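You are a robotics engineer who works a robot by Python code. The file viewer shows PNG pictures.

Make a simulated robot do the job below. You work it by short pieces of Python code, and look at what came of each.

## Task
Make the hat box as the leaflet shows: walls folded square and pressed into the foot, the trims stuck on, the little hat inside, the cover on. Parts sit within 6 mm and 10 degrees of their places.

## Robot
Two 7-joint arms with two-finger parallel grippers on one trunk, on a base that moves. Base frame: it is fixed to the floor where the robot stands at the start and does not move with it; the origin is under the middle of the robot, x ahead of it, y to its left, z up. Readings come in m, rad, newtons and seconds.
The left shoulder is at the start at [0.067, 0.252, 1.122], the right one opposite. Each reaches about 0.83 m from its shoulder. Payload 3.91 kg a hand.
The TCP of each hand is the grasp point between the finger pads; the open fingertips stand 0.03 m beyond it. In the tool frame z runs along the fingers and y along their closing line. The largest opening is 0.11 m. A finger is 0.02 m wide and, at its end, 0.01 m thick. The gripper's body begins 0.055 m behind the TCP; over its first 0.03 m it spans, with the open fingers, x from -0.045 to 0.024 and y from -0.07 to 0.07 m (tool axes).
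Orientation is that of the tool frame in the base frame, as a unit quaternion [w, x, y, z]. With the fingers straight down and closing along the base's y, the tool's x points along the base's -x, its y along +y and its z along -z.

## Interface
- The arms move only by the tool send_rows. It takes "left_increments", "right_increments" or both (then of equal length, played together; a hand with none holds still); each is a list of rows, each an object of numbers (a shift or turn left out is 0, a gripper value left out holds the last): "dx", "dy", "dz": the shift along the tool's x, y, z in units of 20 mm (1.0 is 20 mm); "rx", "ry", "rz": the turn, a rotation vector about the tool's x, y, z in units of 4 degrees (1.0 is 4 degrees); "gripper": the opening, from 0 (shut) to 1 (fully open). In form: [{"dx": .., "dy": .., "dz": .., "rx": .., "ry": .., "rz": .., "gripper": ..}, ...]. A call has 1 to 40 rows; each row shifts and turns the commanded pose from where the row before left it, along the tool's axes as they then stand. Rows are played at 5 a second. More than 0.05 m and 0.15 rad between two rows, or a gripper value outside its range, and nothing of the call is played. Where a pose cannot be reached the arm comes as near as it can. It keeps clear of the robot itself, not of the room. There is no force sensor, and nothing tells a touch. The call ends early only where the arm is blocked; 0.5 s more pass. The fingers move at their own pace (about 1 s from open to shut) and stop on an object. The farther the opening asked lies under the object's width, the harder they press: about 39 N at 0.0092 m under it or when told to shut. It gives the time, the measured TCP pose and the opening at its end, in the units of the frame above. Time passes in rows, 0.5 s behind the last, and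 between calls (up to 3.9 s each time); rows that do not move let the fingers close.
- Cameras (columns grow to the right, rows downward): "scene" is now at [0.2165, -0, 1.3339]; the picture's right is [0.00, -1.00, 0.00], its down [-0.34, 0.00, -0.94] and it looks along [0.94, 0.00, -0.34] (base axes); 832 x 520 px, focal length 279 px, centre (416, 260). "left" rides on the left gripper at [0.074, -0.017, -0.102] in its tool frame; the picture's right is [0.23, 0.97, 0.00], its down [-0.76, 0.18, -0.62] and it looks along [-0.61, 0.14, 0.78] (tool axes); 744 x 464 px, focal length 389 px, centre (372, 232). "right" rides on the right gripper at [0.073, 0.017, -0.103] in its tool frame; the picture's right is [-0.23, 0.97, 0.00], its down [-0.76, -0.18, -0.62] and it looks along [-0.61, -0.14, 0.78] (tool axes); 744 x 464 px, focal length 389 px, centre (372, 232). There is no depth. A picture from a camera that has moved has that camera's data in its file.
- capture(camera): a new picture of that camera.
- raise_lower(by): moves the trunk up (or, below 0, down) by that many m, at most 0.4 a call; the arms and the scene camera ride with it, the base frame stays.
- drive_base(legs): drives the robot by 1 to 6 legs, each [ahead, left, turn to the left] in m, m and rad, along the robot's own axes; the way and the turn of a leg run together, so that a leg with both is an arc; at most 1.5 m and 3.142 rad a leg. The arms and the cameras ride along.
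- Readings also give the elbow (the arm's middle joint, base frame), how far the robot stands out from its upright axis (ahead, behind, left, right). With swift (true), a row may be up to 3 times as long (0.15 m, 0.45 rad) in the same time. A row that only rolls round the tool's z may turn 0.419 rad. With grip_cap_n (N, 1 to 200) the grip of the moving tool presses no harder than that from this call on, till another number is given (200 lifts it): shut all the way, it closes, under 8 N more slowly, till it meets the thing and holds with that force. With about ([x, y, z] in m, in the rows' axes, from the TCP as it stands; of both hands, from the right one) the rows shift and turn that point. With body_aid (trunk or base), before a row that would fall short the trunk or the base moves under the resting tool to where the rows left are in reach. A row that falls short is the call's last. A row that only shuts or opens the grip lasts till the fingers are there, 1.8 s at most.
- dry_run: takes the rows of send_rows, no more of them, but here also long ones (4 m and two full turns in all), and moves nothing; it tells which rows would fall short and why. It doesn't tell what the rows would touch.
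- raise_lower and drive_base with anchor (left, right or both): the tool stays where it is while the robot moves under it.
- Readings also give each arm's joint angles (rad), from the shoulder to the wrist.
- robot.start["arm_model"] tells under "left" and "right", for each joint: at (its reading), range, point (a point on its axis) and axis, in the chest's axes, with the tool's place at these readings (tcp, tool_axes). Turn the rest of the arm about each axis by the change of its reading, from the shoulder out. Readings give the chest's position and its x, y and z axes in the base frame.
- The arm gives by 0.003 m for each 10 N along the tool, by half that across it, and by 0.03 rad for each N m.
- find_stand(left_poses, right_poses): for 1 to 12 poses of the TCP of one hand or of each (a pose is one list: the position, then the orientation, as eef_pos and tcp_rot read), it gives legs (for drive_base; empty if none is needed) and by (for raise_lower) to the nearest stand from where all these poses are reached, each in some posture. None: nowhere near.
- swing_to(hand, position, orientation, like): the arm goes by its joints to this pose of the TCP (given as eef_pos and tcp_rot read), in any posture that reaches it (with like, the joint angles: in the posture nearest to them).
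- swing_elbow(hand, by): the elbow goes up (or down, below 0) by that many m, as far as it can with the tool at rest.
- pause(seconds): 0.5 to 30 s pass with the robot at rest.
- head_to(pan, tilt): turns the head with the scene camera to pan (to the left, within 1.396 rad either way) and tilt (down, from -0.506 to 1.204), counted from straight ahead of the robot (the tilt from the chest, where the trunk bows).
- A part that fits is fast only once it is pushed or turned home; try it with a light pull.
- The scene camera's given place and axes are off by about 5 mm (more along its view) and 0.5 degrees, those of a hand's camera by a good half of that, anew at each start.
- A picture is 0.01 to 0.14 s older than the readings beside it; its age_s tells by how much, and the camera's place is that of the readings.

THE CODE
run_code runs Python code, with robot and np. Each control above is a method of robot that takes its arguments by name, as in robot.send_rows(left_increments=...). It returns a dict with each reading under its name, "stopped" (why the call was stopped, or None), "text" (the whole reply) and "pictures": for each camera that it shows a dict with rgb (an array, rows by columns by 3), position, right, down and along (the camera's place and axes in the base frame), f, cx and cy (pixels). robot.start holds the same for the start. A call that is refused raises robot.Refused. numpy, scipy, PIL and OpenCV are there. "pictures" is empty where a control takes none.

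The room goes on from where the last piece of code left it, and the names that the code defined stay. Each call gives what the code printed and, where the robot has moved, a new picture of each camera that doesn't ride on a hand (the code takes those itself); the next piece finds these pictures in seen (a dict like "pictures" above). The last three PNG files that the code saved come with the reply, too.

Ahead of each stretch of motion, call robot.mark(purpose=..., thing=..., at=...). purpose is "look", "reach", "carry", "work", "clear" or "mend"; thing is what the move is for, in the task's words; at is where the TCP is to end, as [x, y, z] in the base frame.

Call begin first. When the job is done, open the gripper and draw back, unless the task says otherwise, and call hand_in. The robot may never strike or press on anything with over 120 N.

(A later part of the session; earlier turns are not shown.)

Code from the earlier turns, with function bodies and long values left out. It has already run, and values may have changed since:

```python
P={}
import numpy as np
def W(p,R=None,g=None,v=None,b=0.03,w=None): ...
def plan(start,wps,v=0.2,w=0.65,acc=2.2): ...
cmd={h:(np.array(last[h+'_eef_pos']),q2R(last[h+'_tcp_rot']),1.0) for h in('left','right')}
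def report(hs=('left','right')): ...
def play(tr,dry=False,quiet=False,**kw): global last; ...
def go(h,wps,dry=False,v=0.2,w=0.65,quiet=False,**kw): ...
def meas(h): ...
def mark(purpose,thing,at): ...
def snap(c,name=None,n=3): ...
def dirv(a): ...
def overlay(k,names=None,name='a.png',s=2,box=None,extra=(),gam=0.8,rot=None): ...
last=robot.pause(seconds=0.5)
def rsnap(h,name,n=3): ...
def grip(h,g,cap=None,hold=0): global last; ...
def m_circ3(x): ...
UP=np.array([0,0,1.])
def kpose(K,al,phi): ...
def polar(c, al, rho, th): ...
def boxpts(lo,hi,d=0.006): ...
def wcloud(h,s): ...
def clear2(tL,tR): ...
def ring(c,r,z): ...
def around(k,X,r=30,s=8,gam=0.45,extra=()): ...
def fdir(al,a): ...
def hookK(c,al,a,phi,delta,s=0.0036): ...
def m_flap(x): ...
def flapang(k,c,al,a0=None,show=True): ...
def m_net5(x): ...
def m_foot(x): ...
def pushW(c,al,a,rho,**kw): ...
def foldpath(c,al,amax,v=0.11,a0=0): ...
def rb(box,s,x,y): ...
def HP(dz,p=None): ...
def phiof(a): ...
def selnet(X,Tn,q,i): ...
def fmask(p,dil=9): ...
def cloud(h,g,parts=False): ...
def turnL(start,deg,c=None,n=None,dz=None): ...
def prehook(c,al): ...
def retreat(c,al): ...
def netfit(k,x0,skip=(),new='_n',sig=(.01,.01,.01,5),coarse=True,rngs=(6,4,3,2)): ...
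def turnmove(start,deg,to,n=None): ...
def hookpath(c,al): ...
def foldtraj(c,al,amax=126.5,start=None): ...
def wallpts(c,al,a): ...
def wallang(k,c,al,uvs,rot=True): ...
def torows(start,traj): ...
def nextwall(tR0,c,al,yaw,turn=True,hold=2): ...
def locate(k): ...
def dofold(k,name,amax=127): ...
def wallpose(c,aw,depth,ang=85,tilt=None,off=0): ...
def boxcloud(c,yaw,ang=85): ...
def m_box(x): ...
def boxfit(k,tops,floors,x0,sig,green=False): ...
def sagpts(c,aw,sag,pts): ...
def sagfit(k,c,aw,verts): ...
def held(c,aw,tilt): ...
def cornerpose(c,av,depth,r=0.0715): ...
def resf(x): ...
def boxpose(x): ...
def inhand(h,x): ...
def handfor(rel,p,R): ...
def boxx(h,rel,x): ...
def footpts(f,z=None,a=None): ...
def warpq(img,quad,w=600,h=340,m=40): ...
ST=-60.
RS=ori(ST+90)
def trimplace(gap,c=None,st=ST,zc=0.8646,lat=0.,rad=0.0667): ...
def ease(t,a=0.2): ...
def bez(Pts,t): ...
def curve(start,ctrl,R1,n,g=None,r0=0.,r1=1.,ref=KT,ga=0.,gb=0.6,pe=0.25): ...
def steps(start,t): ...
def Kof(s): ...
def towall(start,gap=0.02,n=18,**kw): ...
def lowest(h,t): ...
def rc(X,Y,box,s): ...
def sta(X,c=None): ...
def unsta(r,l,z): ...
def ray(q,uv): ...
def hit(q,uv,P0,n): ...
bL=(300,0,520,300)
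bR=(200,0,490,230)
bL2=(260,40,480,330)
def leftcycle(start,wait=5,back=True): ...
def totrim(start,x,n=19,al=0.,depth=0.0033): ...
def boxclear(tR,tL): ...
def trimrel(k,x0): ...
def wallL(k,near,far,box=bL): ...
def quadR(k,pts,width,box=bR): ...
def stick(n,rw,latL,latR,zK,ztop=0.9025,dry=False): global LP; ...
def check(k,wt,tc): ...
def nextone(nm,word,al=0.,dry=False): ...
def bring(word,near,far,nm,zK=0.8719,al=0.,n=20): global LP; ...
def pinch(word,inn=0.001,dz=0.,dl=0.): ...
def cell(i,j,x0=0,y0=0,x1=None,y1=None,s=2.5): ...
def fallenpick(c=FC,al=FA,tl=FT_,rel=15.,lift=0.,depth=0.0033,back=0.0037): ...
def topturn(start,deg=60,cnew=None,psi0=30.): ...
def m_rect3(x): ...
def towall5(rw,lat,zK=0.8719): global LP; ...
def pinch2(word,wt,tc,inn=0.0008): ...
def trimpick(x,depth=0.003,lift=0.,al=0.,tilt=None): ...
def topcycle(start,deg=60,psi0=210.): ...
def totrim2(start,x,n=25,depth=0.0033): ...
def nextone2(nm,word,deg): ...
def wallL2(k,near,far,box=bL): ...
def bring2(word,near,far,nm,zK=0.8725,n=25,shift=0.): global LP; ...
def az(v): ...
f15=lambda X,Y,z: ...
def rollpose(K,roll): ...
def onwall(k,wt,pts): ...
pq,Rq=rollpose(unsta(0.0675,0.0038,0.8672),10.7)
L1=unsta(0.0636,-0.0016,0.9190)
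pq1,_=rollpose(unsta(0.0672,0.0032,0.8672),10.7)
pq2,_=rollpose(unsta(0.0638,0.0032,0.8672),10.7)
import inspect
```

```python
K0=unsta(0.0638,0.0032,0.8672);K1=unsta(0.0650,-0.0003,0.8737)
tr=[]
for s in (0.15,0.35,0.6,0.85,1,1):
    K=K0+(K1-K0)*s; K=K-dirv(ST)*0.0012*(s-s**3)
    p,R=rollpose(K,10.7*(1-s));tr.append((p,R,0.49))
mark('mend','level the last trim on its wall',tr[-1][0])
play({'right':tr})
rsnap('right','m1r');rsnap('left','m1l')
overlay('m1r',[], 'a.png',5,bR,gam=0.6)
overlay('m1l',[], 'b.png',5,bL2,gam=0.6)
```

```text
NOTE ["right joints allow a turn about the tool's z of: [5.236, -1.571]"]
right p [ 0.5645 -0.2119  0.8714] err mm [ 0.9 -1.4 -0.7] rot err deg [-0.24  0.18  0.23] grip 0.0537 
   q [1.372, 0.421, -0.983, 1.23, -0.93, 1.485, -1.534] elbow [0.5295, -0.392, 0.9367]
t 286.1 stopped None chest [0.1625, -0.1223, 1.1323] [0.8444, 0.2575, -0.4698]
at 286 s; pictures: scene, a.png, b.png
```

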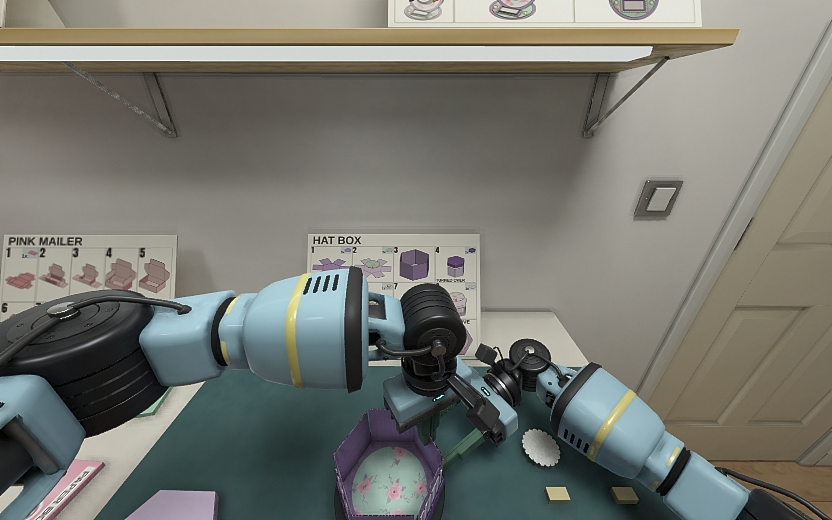

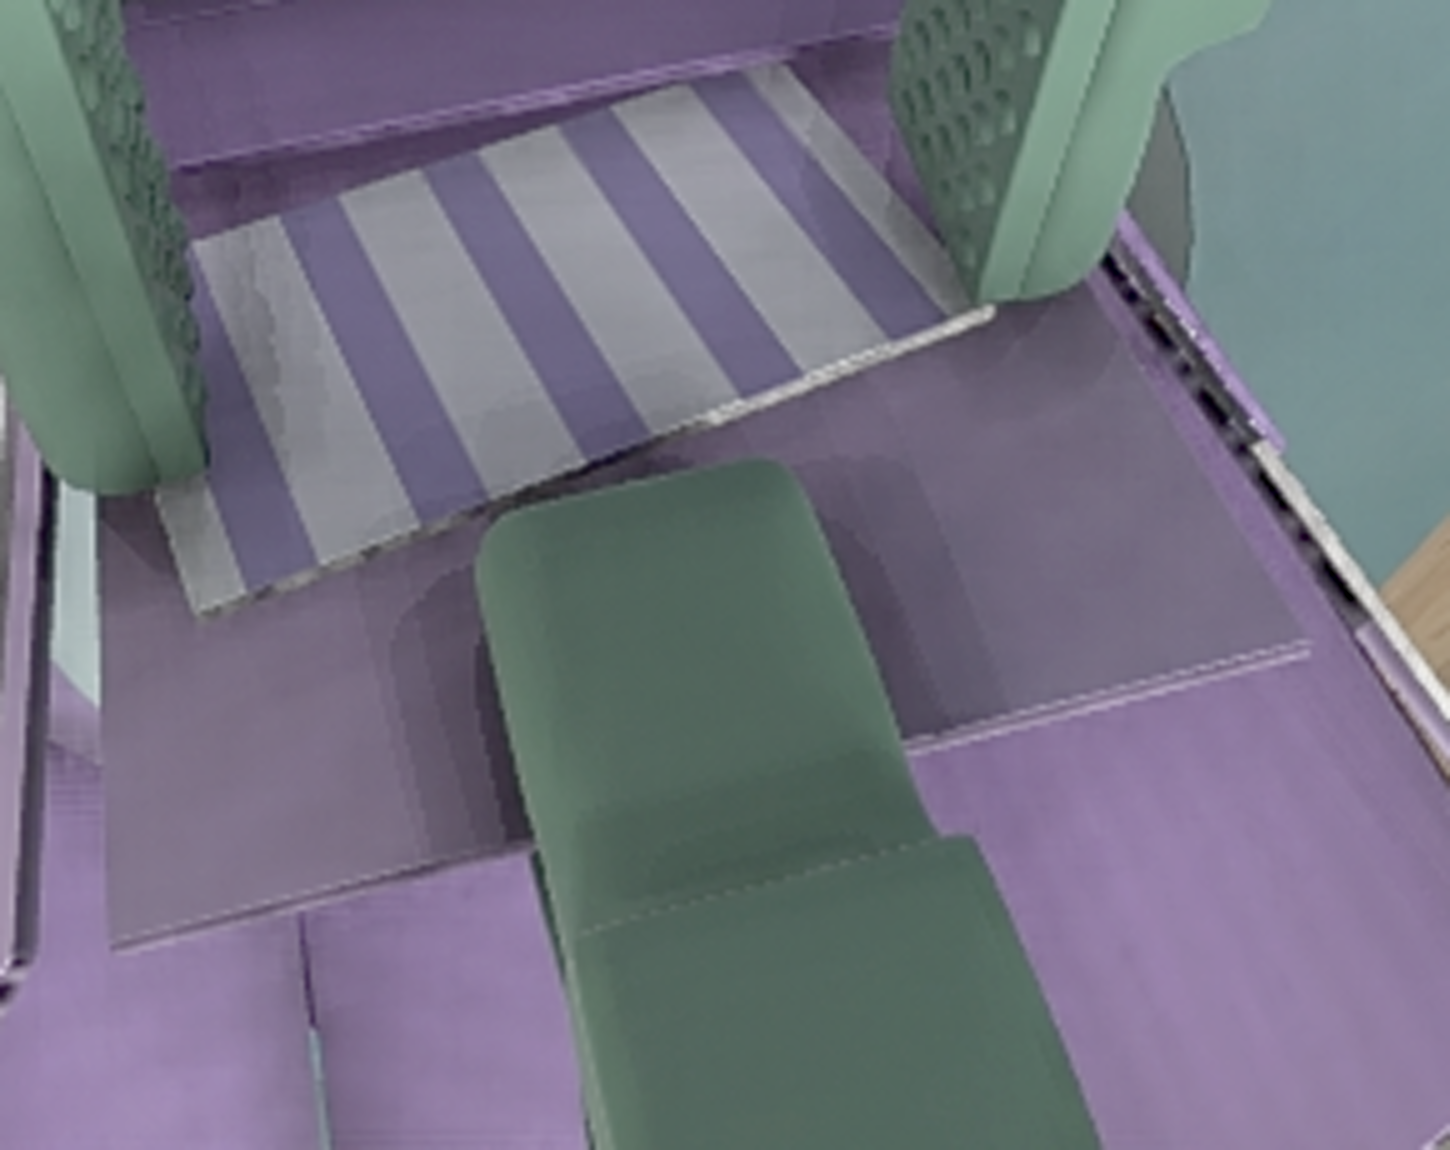

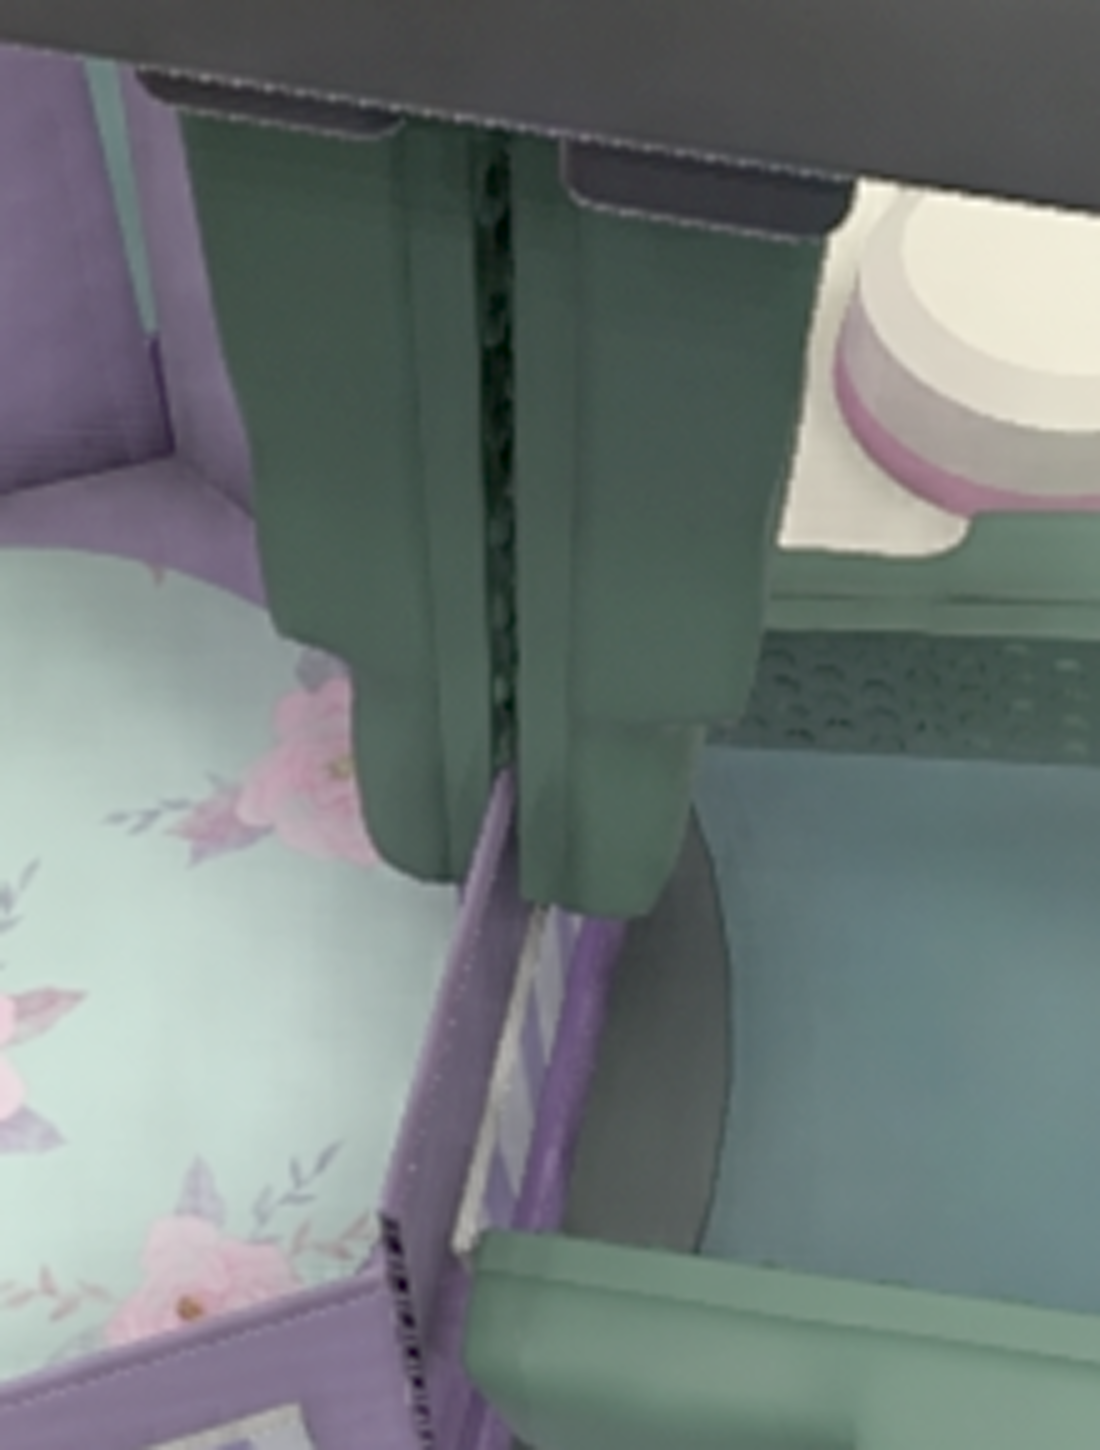

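```python
onwall('m0r',[(1350,850),(35,941)],[(1075,422),(190,627),(908,122),(162,252)])
onwall('m1r',[(1310,650),(113,945)],[(995,315),(200,615),(790,62)])
overlay('m1r',[], 'a.png',2,gam=0.6)
overlay('m1l',[], 'b.png',2,gam=0.6)
print([k for k in P.keys()][-80:])
```

```text
m0r wall roll -0.2 top z 0.9052 lat -0.0002 [[-27.8, -29.3], [29.4, -18.2], [-22.0, -60.4], [35.8, -51.7]]
m1r wall roll -0.4 top z 0.9057 lat -0.001 [[-27.5, -29.3], [29.4, -19.0], [-22.2, -60.9]]
['s_b7', 'l_b8', 's_b8', 'l_b9', 's_b9', 'l_b10', 's_b10', 'l_b11', 'l_b12', 's_b12', 'l_b13', 'l_b14', 's_c0', 'l_c0', 'l_c1', 'l_c2', 's_c2', 'l_c3', 's_c3', 'r_c3', 'l_c4', 'r_c4', 'l_c5', 'r_c5', 's_c5', 'r_t0', 'r_t1', 'r_t2', 'r_t3', 'l_t3', 'r_t4', 'l_t4', 'r_t5', 'l_t5', 'r_t6', 'l_t6', 'r_t7', 'r_t8', 'l_t8', 'r_s', 'l_s', 'r_n', 'l_n', 'r_g', 'r_pthird', 'r_s4', 'l_s4', 's_s4', 'r_pfourth', 'r_qfourth', 'l_qfourth', 'r_pfifth', 'r_qfifth', 'l_qfifth', 'r_psixth', 'r_qsixth', 'l_qsixth', 's_n', 'r_plast', 'r_qlast', 'l_qlast', 'r_m1', 'l_m1', 'r_m2', 'l_m2', 'r_m3', 'l_m3', 'l_m4', 'r_m5', 'l_m5', 'r_m6', 'l_m6', 'r_m7', 'l_m7', 'r_m8', 'l_m8', 'm0r', 'm0l', 'm1r', 'm1l']
at 286 s; pictures: a.png, b.png
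```

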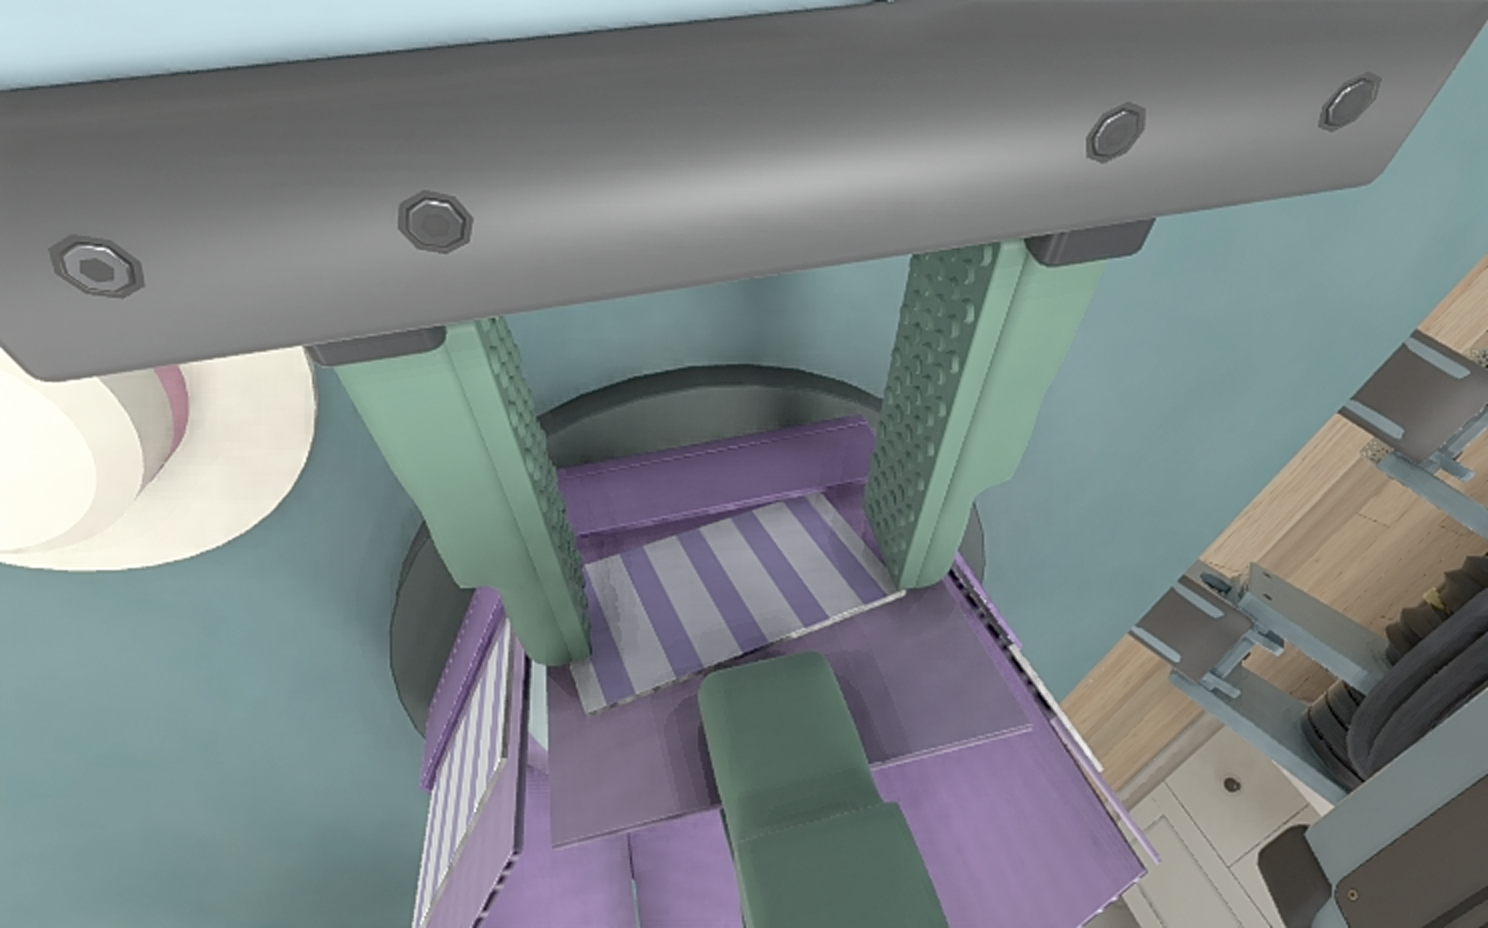

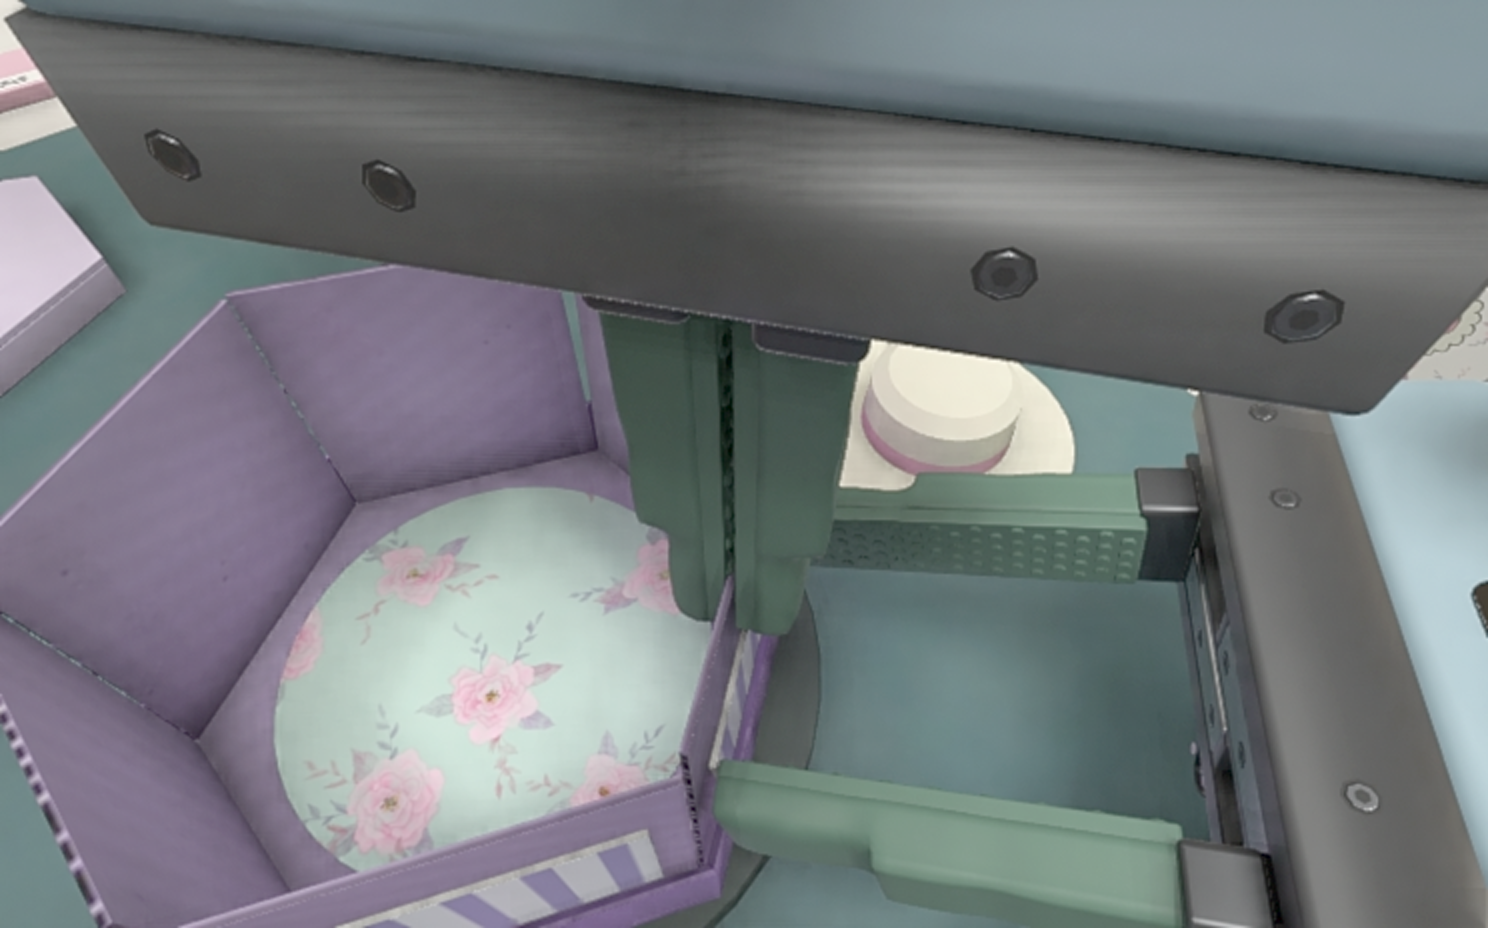

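```python
import linecache,re
ks=[k for k in linecache.cache if re.match(r'code\d+',str(k))]
ks.sort(key=lambda k:int(k[4:]))
print(len(ks),ks[:3],ks[-3:])
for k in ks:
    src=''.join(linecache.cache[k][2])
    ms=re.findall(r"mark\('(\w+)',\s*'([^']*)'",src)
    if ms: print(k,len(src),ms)
```

```text
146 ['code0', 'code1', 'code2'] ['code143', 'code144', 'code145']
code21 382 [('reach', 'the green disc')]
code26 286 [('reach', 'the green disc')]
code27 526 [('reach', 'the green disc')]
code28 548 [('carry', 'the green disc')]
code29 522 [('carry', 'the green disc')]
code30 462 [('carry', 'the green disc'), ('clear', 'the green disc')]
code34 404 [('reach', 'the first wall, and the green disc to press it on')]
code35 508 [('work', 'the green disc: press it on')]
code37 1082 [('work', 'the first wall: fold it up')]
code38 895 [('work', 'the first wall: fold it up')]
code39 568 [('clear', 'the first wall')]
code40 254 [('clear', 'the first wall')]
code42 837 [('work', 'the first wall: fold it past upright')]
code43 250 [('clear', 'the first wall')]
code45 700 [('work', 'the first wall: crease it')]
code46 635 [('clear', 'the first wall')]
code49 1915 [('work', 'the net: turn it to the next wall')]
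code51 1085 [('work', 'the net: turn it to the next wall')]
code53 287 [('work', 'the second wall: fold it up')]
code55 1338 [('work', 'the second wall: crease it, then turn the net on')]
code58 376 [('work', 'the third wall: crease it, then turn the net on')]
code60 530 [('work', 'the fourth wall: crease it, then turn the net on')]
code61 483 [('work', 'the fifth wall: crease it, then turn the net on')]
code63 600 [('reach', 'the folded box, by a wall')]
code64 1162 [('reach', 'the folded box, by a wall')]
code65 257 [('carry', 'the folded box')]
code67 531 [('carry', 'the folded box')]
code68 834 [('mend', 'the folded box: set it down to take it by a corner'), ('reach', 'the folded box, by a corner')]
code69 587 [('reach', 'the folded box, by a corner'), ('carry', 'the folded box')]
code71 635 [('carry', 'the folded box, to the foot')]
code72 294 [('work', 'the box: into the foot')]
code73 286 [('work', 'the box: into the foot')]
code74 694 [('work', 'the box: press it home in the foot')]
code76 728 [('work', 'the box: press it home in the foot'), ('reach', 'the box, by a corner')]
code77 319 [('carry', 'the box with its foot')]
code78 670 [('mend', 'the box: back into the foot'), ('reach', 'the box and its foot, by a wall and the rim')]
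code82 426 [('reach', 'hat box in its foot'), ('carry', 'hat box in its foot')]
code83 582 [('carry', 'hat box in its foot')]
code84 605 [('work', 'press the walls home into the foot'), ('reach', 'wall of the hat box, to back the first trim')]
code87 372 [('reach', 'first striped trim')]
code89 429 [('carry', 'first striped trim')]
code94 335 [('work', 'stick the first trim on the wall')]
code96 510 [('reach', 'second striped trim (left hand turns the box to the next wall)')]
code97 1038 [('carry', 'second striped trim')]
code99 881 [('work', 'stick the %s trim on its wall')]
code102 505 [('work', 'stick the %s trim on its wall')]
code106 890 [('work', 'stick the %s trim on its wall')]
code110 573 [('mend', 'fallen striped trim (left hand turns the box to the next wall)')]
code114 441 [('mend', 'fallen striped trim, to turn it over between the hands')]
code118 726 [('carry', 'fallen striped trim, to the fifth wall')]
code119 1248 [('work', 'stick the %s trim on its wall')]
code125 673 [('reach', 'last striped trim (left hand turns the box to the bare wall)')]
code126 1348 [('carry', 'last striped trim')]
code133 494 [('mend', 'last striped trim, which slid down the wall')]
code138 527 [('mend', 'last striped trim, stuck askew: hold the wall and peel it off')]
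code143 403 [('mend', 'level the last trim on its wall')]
at 286 s; pictures: none, as the robot has not moved
```

```python
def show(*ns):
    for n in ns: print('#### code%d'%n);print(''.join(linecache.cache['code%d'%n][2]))
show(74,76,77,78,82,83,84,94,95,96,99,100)
```

```text
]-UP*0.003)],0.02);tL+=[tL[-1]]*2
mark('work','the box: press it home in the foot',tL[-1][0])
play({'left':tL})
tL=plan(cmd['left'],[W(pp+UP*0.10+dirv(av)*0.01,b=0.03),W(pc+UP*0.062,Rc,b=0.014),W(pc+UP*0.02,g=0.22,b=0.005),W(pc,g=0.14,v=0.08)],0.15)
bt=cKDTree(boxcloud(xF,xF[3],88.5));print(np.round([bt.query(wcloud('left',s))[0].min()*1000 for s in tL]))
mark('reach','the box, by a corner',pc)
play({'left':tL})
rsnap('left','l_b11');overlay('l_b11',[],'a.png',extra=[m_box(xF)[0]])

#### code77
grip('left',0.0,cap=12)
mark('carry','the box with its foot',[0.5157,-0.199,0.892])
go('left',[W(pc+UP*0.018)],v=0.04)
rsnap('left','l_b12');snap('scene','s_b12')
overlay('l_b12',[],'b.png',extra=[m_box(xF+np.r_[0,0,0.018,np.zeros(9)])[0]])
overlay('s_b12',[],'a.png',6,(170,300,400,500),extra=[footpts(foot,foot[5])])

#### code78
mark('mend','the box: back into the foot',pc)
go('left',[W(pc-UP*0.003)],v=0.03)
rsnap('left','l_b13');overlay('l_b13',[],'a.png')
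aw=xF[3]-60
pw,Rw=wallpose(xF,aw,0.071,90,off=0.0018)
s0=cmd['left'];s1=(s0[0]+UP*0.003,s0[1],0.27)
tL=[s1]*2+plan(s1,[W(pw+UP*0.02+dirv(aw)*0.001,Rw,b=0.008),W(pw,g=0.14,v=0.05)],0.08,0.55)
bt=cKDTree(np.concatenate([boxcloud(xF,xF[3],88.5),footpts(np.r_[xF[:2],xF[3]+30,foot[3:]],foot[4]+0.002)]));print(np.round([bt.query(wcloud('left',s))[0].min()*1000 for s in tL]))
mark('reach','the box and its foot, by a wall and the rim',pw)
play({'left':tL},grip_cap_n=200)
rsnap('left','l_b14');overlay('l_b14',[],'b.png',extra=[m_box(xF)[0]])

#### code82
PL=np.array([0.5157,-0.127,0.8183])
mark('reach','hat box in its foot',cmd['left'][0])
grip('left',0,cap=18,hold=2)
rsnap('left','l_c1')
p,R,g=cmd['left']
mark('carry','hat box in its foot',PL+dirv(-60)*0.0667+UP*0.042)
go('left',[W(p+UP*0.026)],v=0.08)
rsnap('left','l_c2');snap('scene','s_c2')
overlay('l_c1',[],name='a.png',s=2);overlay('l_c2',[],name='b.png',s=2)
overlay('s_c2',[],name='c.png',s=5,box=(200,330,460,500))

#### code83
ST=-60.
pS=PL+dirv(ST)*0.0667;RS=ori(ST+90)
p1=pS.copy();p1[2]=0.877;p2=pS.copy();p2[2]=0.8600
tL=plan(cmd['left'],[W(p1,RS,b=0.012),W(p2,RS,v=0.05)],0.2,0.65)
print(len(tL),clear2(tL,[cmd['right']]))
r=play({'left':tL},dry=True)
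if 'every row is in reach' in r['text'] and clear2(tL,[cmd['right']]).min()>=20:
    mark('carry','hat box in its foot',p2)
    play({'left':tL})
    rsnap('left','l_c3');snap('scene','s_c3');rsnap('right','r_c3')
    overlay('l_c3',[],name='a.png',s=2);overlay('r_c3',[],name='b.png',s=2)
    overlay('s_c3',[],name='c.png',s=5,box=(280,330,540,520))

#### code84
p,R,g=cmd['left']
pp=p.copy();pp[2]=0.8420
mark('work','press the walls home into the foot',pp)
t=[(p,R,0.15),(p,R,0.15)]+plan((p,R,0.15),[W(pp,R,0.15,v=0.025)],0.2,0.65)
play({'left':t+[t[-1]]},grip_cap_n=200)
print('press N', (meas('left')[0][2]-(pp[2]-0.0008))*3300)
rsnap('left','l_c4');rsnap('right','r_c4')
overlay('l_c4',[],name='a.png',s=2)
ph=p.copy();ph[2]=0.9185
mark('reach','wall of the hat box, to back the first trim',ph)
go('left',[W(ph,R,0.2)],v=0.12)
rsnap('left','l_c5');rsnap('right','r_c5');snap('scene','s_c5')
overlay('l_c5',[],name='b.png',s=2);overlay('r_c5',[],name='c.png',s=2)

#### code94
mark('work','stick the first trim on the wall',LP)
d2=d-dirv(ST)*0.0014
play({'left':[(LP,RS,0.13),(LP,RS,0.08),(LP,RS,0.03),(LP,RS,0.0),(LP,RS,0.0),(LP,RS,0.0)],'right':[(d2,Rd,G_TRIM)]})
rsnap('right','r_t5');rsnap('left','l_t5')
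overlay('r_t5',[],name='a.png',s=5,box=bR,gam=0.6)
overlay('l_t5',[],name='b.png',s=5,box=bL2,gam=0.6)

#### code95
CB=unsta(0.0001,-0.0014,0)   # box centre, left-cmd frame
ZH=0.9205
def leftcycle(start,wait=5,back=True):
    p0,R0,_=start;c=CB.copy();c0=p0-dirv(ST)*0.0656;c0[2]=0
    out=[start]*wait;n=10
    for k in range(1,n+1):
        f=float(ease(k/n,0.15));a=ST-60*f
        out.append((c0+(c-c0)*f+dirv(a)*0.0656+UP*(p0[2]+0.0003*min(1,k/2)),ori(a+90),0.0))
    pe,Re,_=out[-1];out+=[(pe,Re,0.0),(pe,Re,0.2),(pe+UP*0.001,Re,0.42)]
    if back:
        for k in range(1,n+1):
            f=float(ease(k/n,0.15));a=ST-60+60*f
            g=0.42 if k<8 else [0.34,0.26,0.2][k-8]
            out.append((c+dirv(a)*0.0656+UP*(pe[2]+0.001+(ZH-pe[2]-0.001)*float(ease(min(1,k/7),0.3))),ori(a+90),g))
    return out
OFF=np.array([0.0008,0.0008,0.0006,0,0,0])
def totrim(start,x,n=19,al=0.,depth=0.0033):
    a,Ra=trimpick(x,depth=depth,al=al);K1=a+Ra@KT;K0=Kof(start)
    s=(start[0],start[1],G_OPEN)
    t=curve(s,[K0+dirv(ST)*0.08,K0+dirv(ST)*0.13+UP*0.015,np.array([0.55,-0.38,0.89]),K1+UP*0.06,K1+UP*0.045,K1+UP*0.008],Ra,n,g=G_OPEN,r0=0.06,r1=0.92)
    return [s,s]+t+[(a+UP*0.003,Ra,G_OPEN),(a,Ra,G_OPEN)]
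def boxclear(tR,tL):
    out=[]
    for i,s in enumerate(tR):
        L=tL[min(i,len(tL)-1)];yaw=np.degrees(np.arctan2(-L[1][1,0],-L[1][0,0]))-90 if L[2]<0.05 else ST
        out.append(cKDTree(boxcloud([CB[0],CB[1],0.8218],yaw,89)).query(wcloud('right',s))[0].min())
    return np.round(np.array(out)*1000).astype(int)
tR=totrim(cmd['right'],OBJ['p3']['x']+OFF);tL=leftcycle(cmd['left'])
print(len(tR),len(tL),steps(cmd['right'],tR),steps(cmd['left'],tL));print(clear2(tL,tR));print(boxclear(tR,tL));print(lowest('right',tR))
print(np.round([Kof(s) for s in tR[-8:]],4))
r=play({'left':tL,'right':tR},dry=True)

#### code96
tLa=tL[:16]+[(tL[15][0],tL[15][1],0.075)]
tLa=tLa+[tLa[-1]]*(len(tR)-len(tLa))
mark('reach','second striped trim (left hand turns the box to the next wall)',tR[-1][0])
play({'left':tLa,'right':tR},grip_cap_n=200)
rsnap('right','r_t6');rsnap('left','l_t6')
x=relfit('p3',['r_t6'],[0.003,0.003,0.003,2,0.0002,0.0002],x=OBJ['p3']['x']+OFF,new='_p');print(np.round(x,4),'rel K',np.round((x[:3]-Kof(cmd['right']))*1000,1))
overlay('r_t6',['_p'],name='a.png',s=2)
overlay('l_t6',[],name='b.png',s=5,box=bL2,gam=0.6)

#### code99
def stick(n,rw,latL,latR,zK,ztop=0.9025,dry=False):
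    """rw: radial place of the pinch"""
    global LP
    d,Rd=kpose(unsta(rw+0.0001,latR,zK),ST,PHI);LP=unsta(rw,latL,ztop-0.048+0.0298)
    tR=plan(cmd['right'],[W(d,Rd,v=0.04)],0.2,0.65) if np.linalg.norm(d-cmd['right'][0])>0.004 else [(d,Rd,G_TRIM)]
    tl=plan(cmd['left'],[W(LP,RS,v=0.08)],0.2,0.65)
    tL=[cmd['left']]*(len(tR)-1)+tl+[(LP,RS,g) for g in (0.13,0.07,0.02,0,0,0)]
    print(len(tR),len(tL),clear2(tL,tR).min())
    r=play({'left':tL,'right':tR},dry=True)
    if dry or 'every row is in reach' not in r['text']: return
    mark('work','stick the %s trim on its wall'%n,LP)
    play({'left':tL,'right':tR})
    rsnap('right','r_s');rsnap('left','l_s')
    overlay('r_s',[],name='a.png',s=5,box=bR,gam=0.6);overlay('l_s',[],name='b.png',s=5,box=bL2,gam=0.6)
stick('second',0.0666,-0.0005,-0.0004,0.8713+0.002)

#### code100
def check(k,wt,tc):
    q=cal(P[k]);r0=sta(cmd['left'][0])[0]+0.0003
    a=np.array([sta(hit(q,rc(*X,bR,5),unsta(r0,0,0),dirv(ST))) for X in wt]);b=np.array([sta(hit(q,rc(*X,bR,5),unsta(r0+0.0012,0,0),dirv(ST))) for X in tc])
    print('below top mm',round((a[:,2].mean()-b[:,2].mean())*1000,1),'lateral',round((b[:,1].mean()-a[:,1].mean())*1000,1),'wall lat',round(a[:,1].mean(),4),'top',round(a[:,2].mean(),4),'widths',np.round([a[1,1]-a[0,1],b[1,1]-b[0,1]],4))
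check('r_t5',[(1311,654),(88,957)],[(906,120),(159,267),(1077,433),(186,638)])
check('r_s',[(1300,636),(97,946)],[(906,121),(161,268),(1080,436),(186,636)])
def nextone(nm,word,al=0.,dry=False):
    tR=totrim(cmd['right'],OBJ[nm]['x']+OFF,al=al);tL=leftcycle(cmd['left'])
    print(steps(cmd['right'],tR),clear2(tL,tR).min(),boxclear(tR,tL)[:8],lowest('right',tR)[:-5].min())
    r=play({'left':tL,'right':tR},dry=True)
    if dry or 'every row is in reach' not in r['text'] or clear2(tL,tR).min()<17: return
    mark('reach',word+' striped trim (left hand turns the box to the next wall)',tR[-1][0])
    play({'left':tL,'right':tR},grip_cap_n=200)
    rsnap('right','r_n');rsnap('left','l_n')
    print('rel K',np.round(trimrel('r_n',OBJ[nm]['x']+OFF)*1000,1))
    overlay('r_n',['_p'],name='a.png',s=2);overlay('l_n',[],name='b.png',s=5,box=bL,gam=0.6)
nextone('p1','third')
at 286 s; pictures: none, as the robot has not moved
```

```python
def sv(v): return np.round(np.array([v@dirv(ST),v@dirv(ST+90),v[2]])*1000,2)
for k in ['r_plast','r_qlast','r_m1','r_m2','r_m3','r_m5','r_m6','r_m7','r_m8','m0r','m1r']:
    print(k,'cmdK',np.round(sta(Kof(P[k]['cmd'])),4),'err',sv(-P[k]['shift']),'grip',P[k]['grip'])
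for k in ['l_qlast','l_m1','l_m2','l_m3','l_m4','l_m5','l_m6','l_m7','l_m8','m0l','m1l']:
    print(k,'cmd',np.round(sta(P[k]['cmd'][0]),4),'err',sv(-P[k]['shift']),'grip',P[k]['grip'])
overlay('r_plast',[],name='a.png',s=5,box=bR,gam=0.6);overlay('r_qlast',[],name='b.png',s=5,box=bR,gam=0.6);overlay('l_qlast',[],name='c.png',s=5,box=bL2,gam=0.6)
```

```text
r_plast cmdK [0.0666 0.003  0.8726] err [ 1.63 -1.91 -3.15] grip 0.0569
r_qlast cmdK [0.0666 0.003  0.8726] err [ 0.91 -1.1  -3.69] grip 0.0653
r_m1 cmdK [0.0653 0.0041 0.8666] err [-0.15 -0.98 -3.52] grip 0.0708
r_m2 cmdK [0.0653 0.0043 0.8666] err [-0.16  0.06 -2.87] grip 0.0597
r_m3 cmdK [0.0667 0.0038 0.8688] err [-1.73 -1.12 -2.84] grip 0.0594
r_m5 cmdK [0.0667 0.0033 0.8708] err [-0.86 -1.01 -2.46] grip 0.0575
r_m6 cmdK [0.0675 0.0038 0.8672] err [-1.13 -1.11 -3.03] grip 0.0657
r_m7 cmdK [0.0638 0.0032 0.8672] err [-0.01 -1.51 -2.05] grip 0.0628
r_m8 cmdK [0.0638 0.0032 0.8672] err [-0.57 -1.87 -2.93] grip 0.0591
m0r cmdK [0.0638 0.0032 0.8672] err [-0.57 -1.87 -2.93] grip 0.0591
m1r cmdK [ 0.065  -0.0003  0.8737] err [ 0.68 -1.2  -3.18] grip 0.0537
l_qlast cmd [0.0672 0.001  0.8847] err [ 1.79  1.1  -2.24] grip 0.0068
l_m1 cmd [0.0672 0.001  0.8847] err [ 1.59  1.07 -2.25] grip 0.0067
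l_m2 cmd [0.0672 0.001  0.8847] err [ 1.71  1.16 -2.24] grip 0.0064
l_m3 cmd [0.0672 0.001  0.8847] err [ 1.78  1.22 -2.24] grip 0.0063
l_m4 cmd [0.0672 0.001  0.8847] err [ 1.78  1.08 -2.24] grip 0.0183
l_m5 cmd [0.0672 0.001  0.8847] err [ 1.78  1.22 -2.34] grip 0.0183
l_m6 cmd [ 0.0645 -0.0012  0.919 ] err [ 0.74  2.24 -1.56] grip 0.0183
l_m7 cmd [ 0.0636 -0.0016  0.919 ] err [ 1.65  1.39 -2.12] grip 0.0
l_m8 cmd [ 0.0636 -0.0016  0.919 ] err [ 1.55  1.68 -2.14] grip 0.0
m0l cmd [ 0.0636 -0.0016  0.919 ] err [ 1.55  1.68 -2.14] grip 0.0
m1l cmd [ 0.0636 -0.0016  0.919 ] err [ 1.25  0.99 -2.13] grip 0.0001
at 286 s; pictures: a.png, b.png, c.png
```

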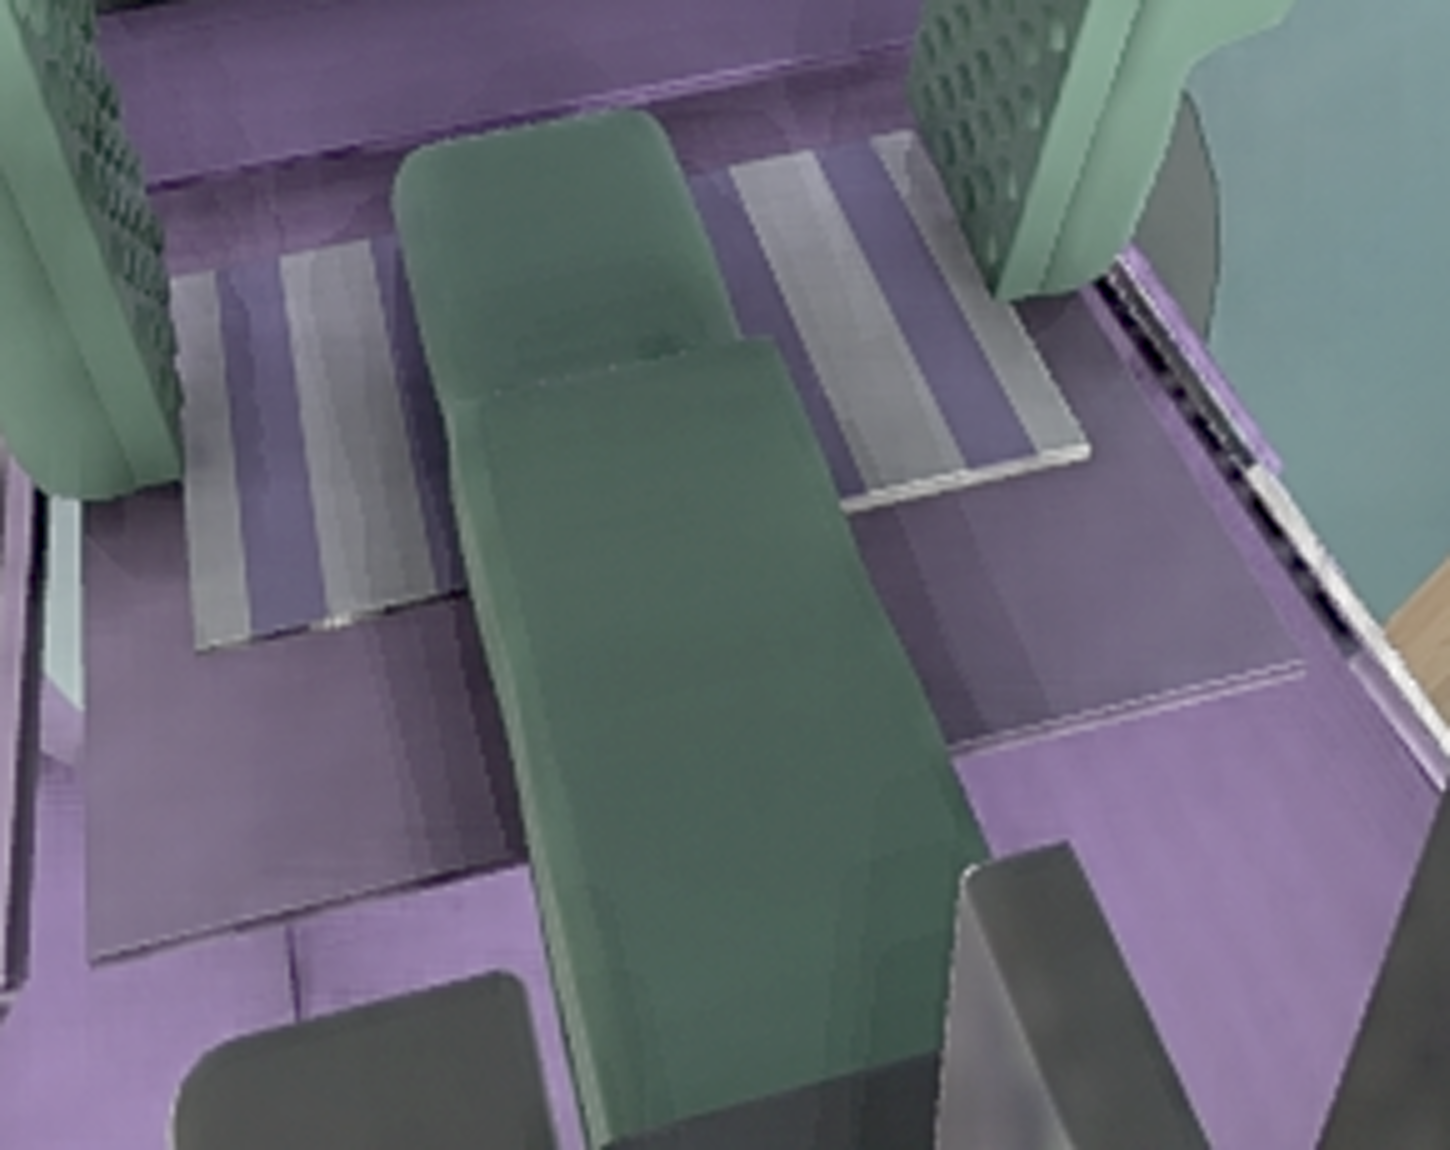

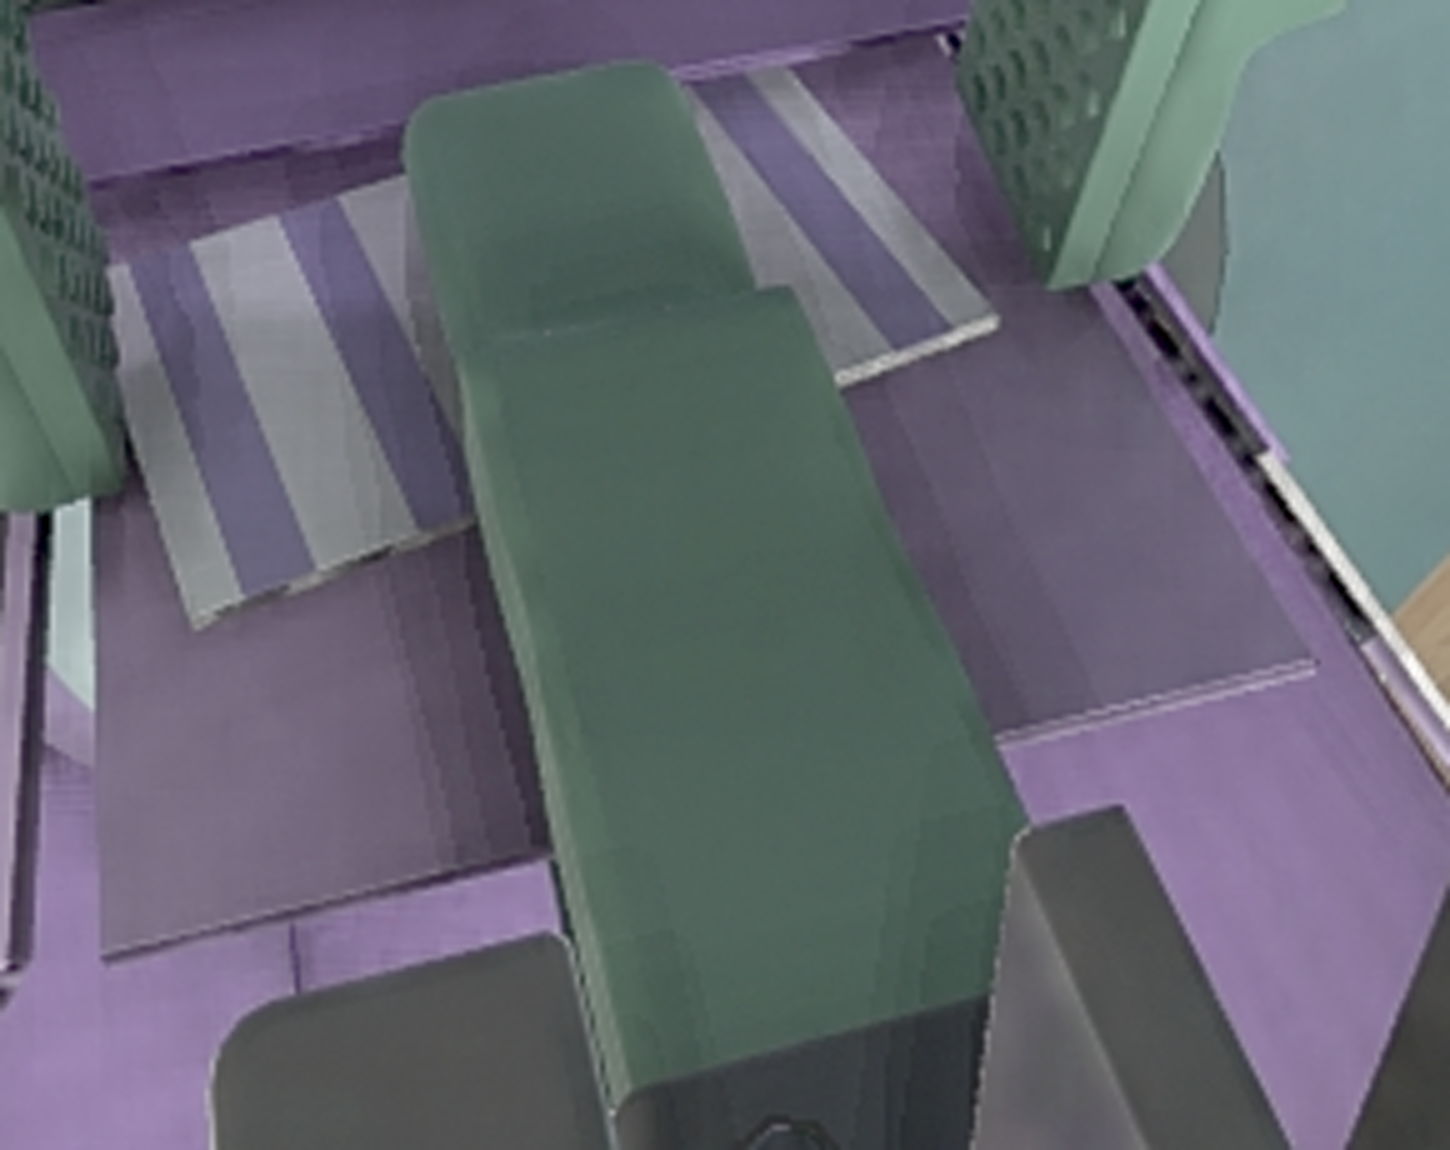

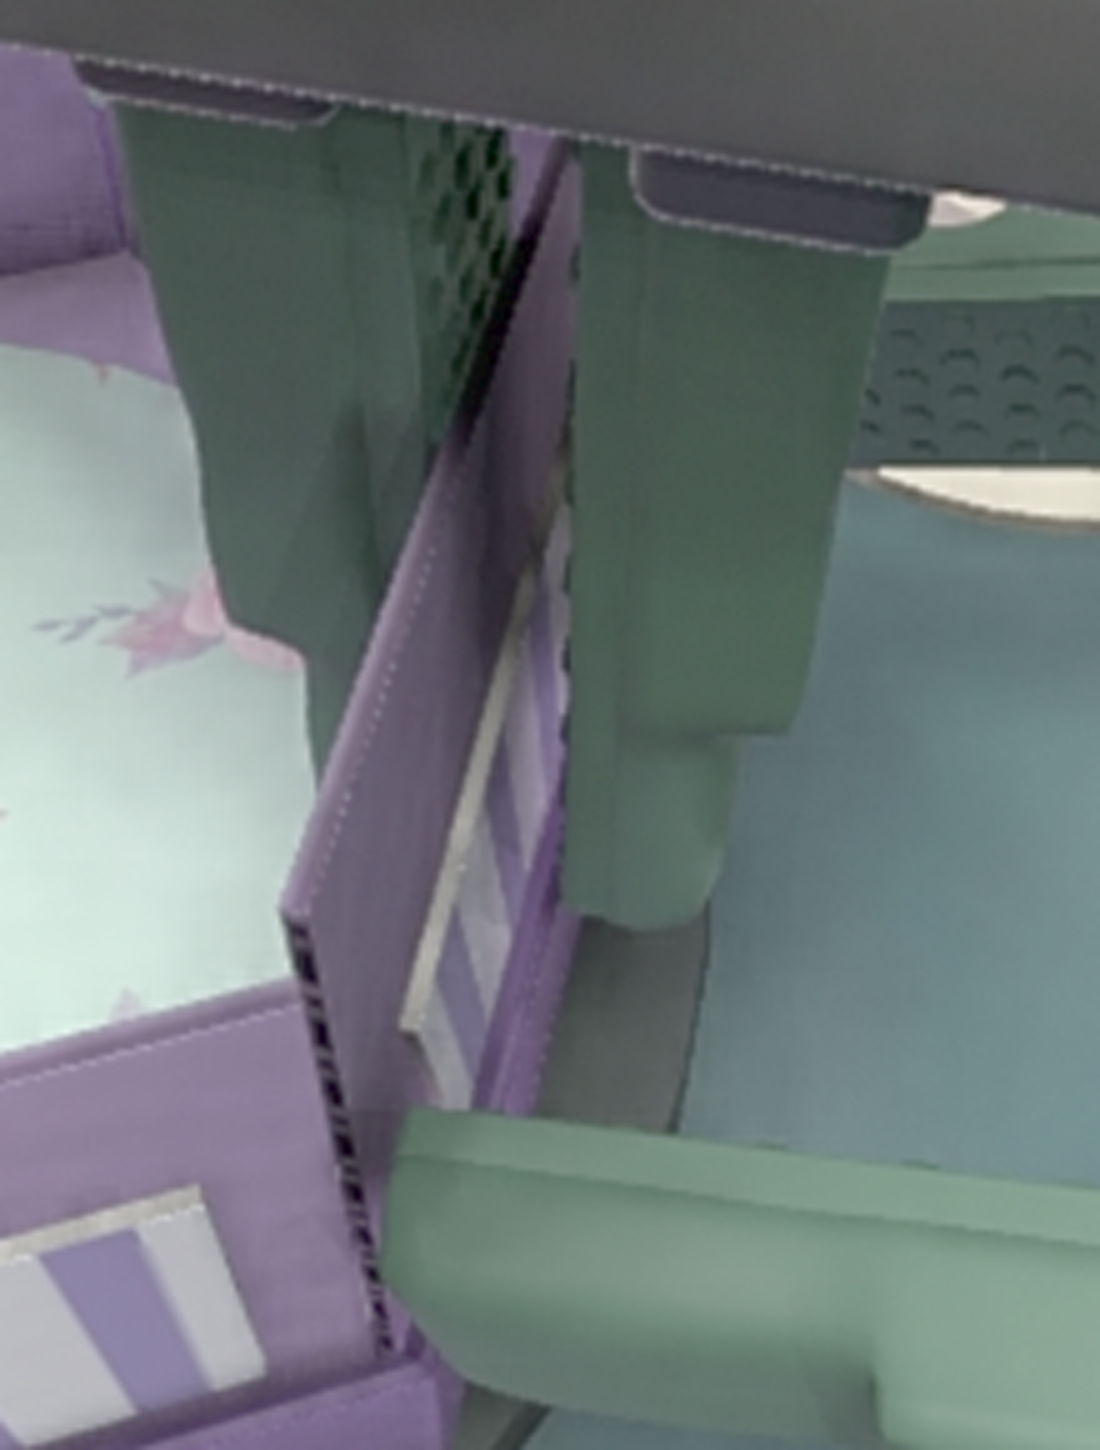

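```python
p,R,g=cmd['right']
def rp(r,l,z,roll,g): 
    p,R=rollpose(unsta(r,l,z),roll);return (p,R,g)
tR=[(p,R,0.6),(p,R,0.6),rp(0.0658,0.0012,0.871,4,0.6),rp(0.066,0.0028,0.868,8,0.6),rp(0.0655,0.0036,0.8665,10.7,0.6),rp(0.0638,0.0036,0.8665,10.7,0.58),rp(0.0626,0.0036,0.8665,10.7,0.566),rp(0.0626,0.0036,0.8665,10.7,0.566)]
L=cmd['left'][0]
tL=[(L-UP*a,RS,0) for a in (0,0,0.001,0.003,0.005,0.006)]
mark('mend','grip the askew trim anew, with the box held down',tR[-1][0])
play({'left':tL,'right':tR},quiet=True)
rsnap('right','m2r');rsnap('left','m2l')
def st(tag=''):
    print(tag,'R cmdK',np.round(sta(Kof(cmd['right'])),4),'err',sv(Kof((meas('right')[0],meas('right')[1]))-Kof(cmd['right'])),'g',last['right_grip_width'],'| L cmd',np.round(sta(cmd['left'][0]),4),'err',sv(meas('left')[0]-cmd['left'][0]),'g',last['left_grip_width'],'t',last['t'])
st()
for k in ('m2r','m2l'): print(sv(-P[k]['shift']))
overlay('m2r',[], 'a.png',5,bR,gam=0.6)
overlay('m2l',[], 'b.png',5,bL2,gam=0.6)
```

```text
NOTE ["left joints allow a turn about the tool's z of: [1.745, -4.189]", "right joints allow a turn about the tool's z of: [5.585, -1.396]"]
 R cmdK [0.0626 0.0036 0.8665] err [ 1.72 -2.25 -3.34] g 0.0623 | L cmd [ 0.0636 -0.0016  0.913 ] err [-0.12  1.42  4.  ] g 0.0001 t 288.1
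[ 1.24 -0.93 -2.98]
[1.71 1.18 3.45]
at 288 s; pictures: scene, a.png, b.png
```

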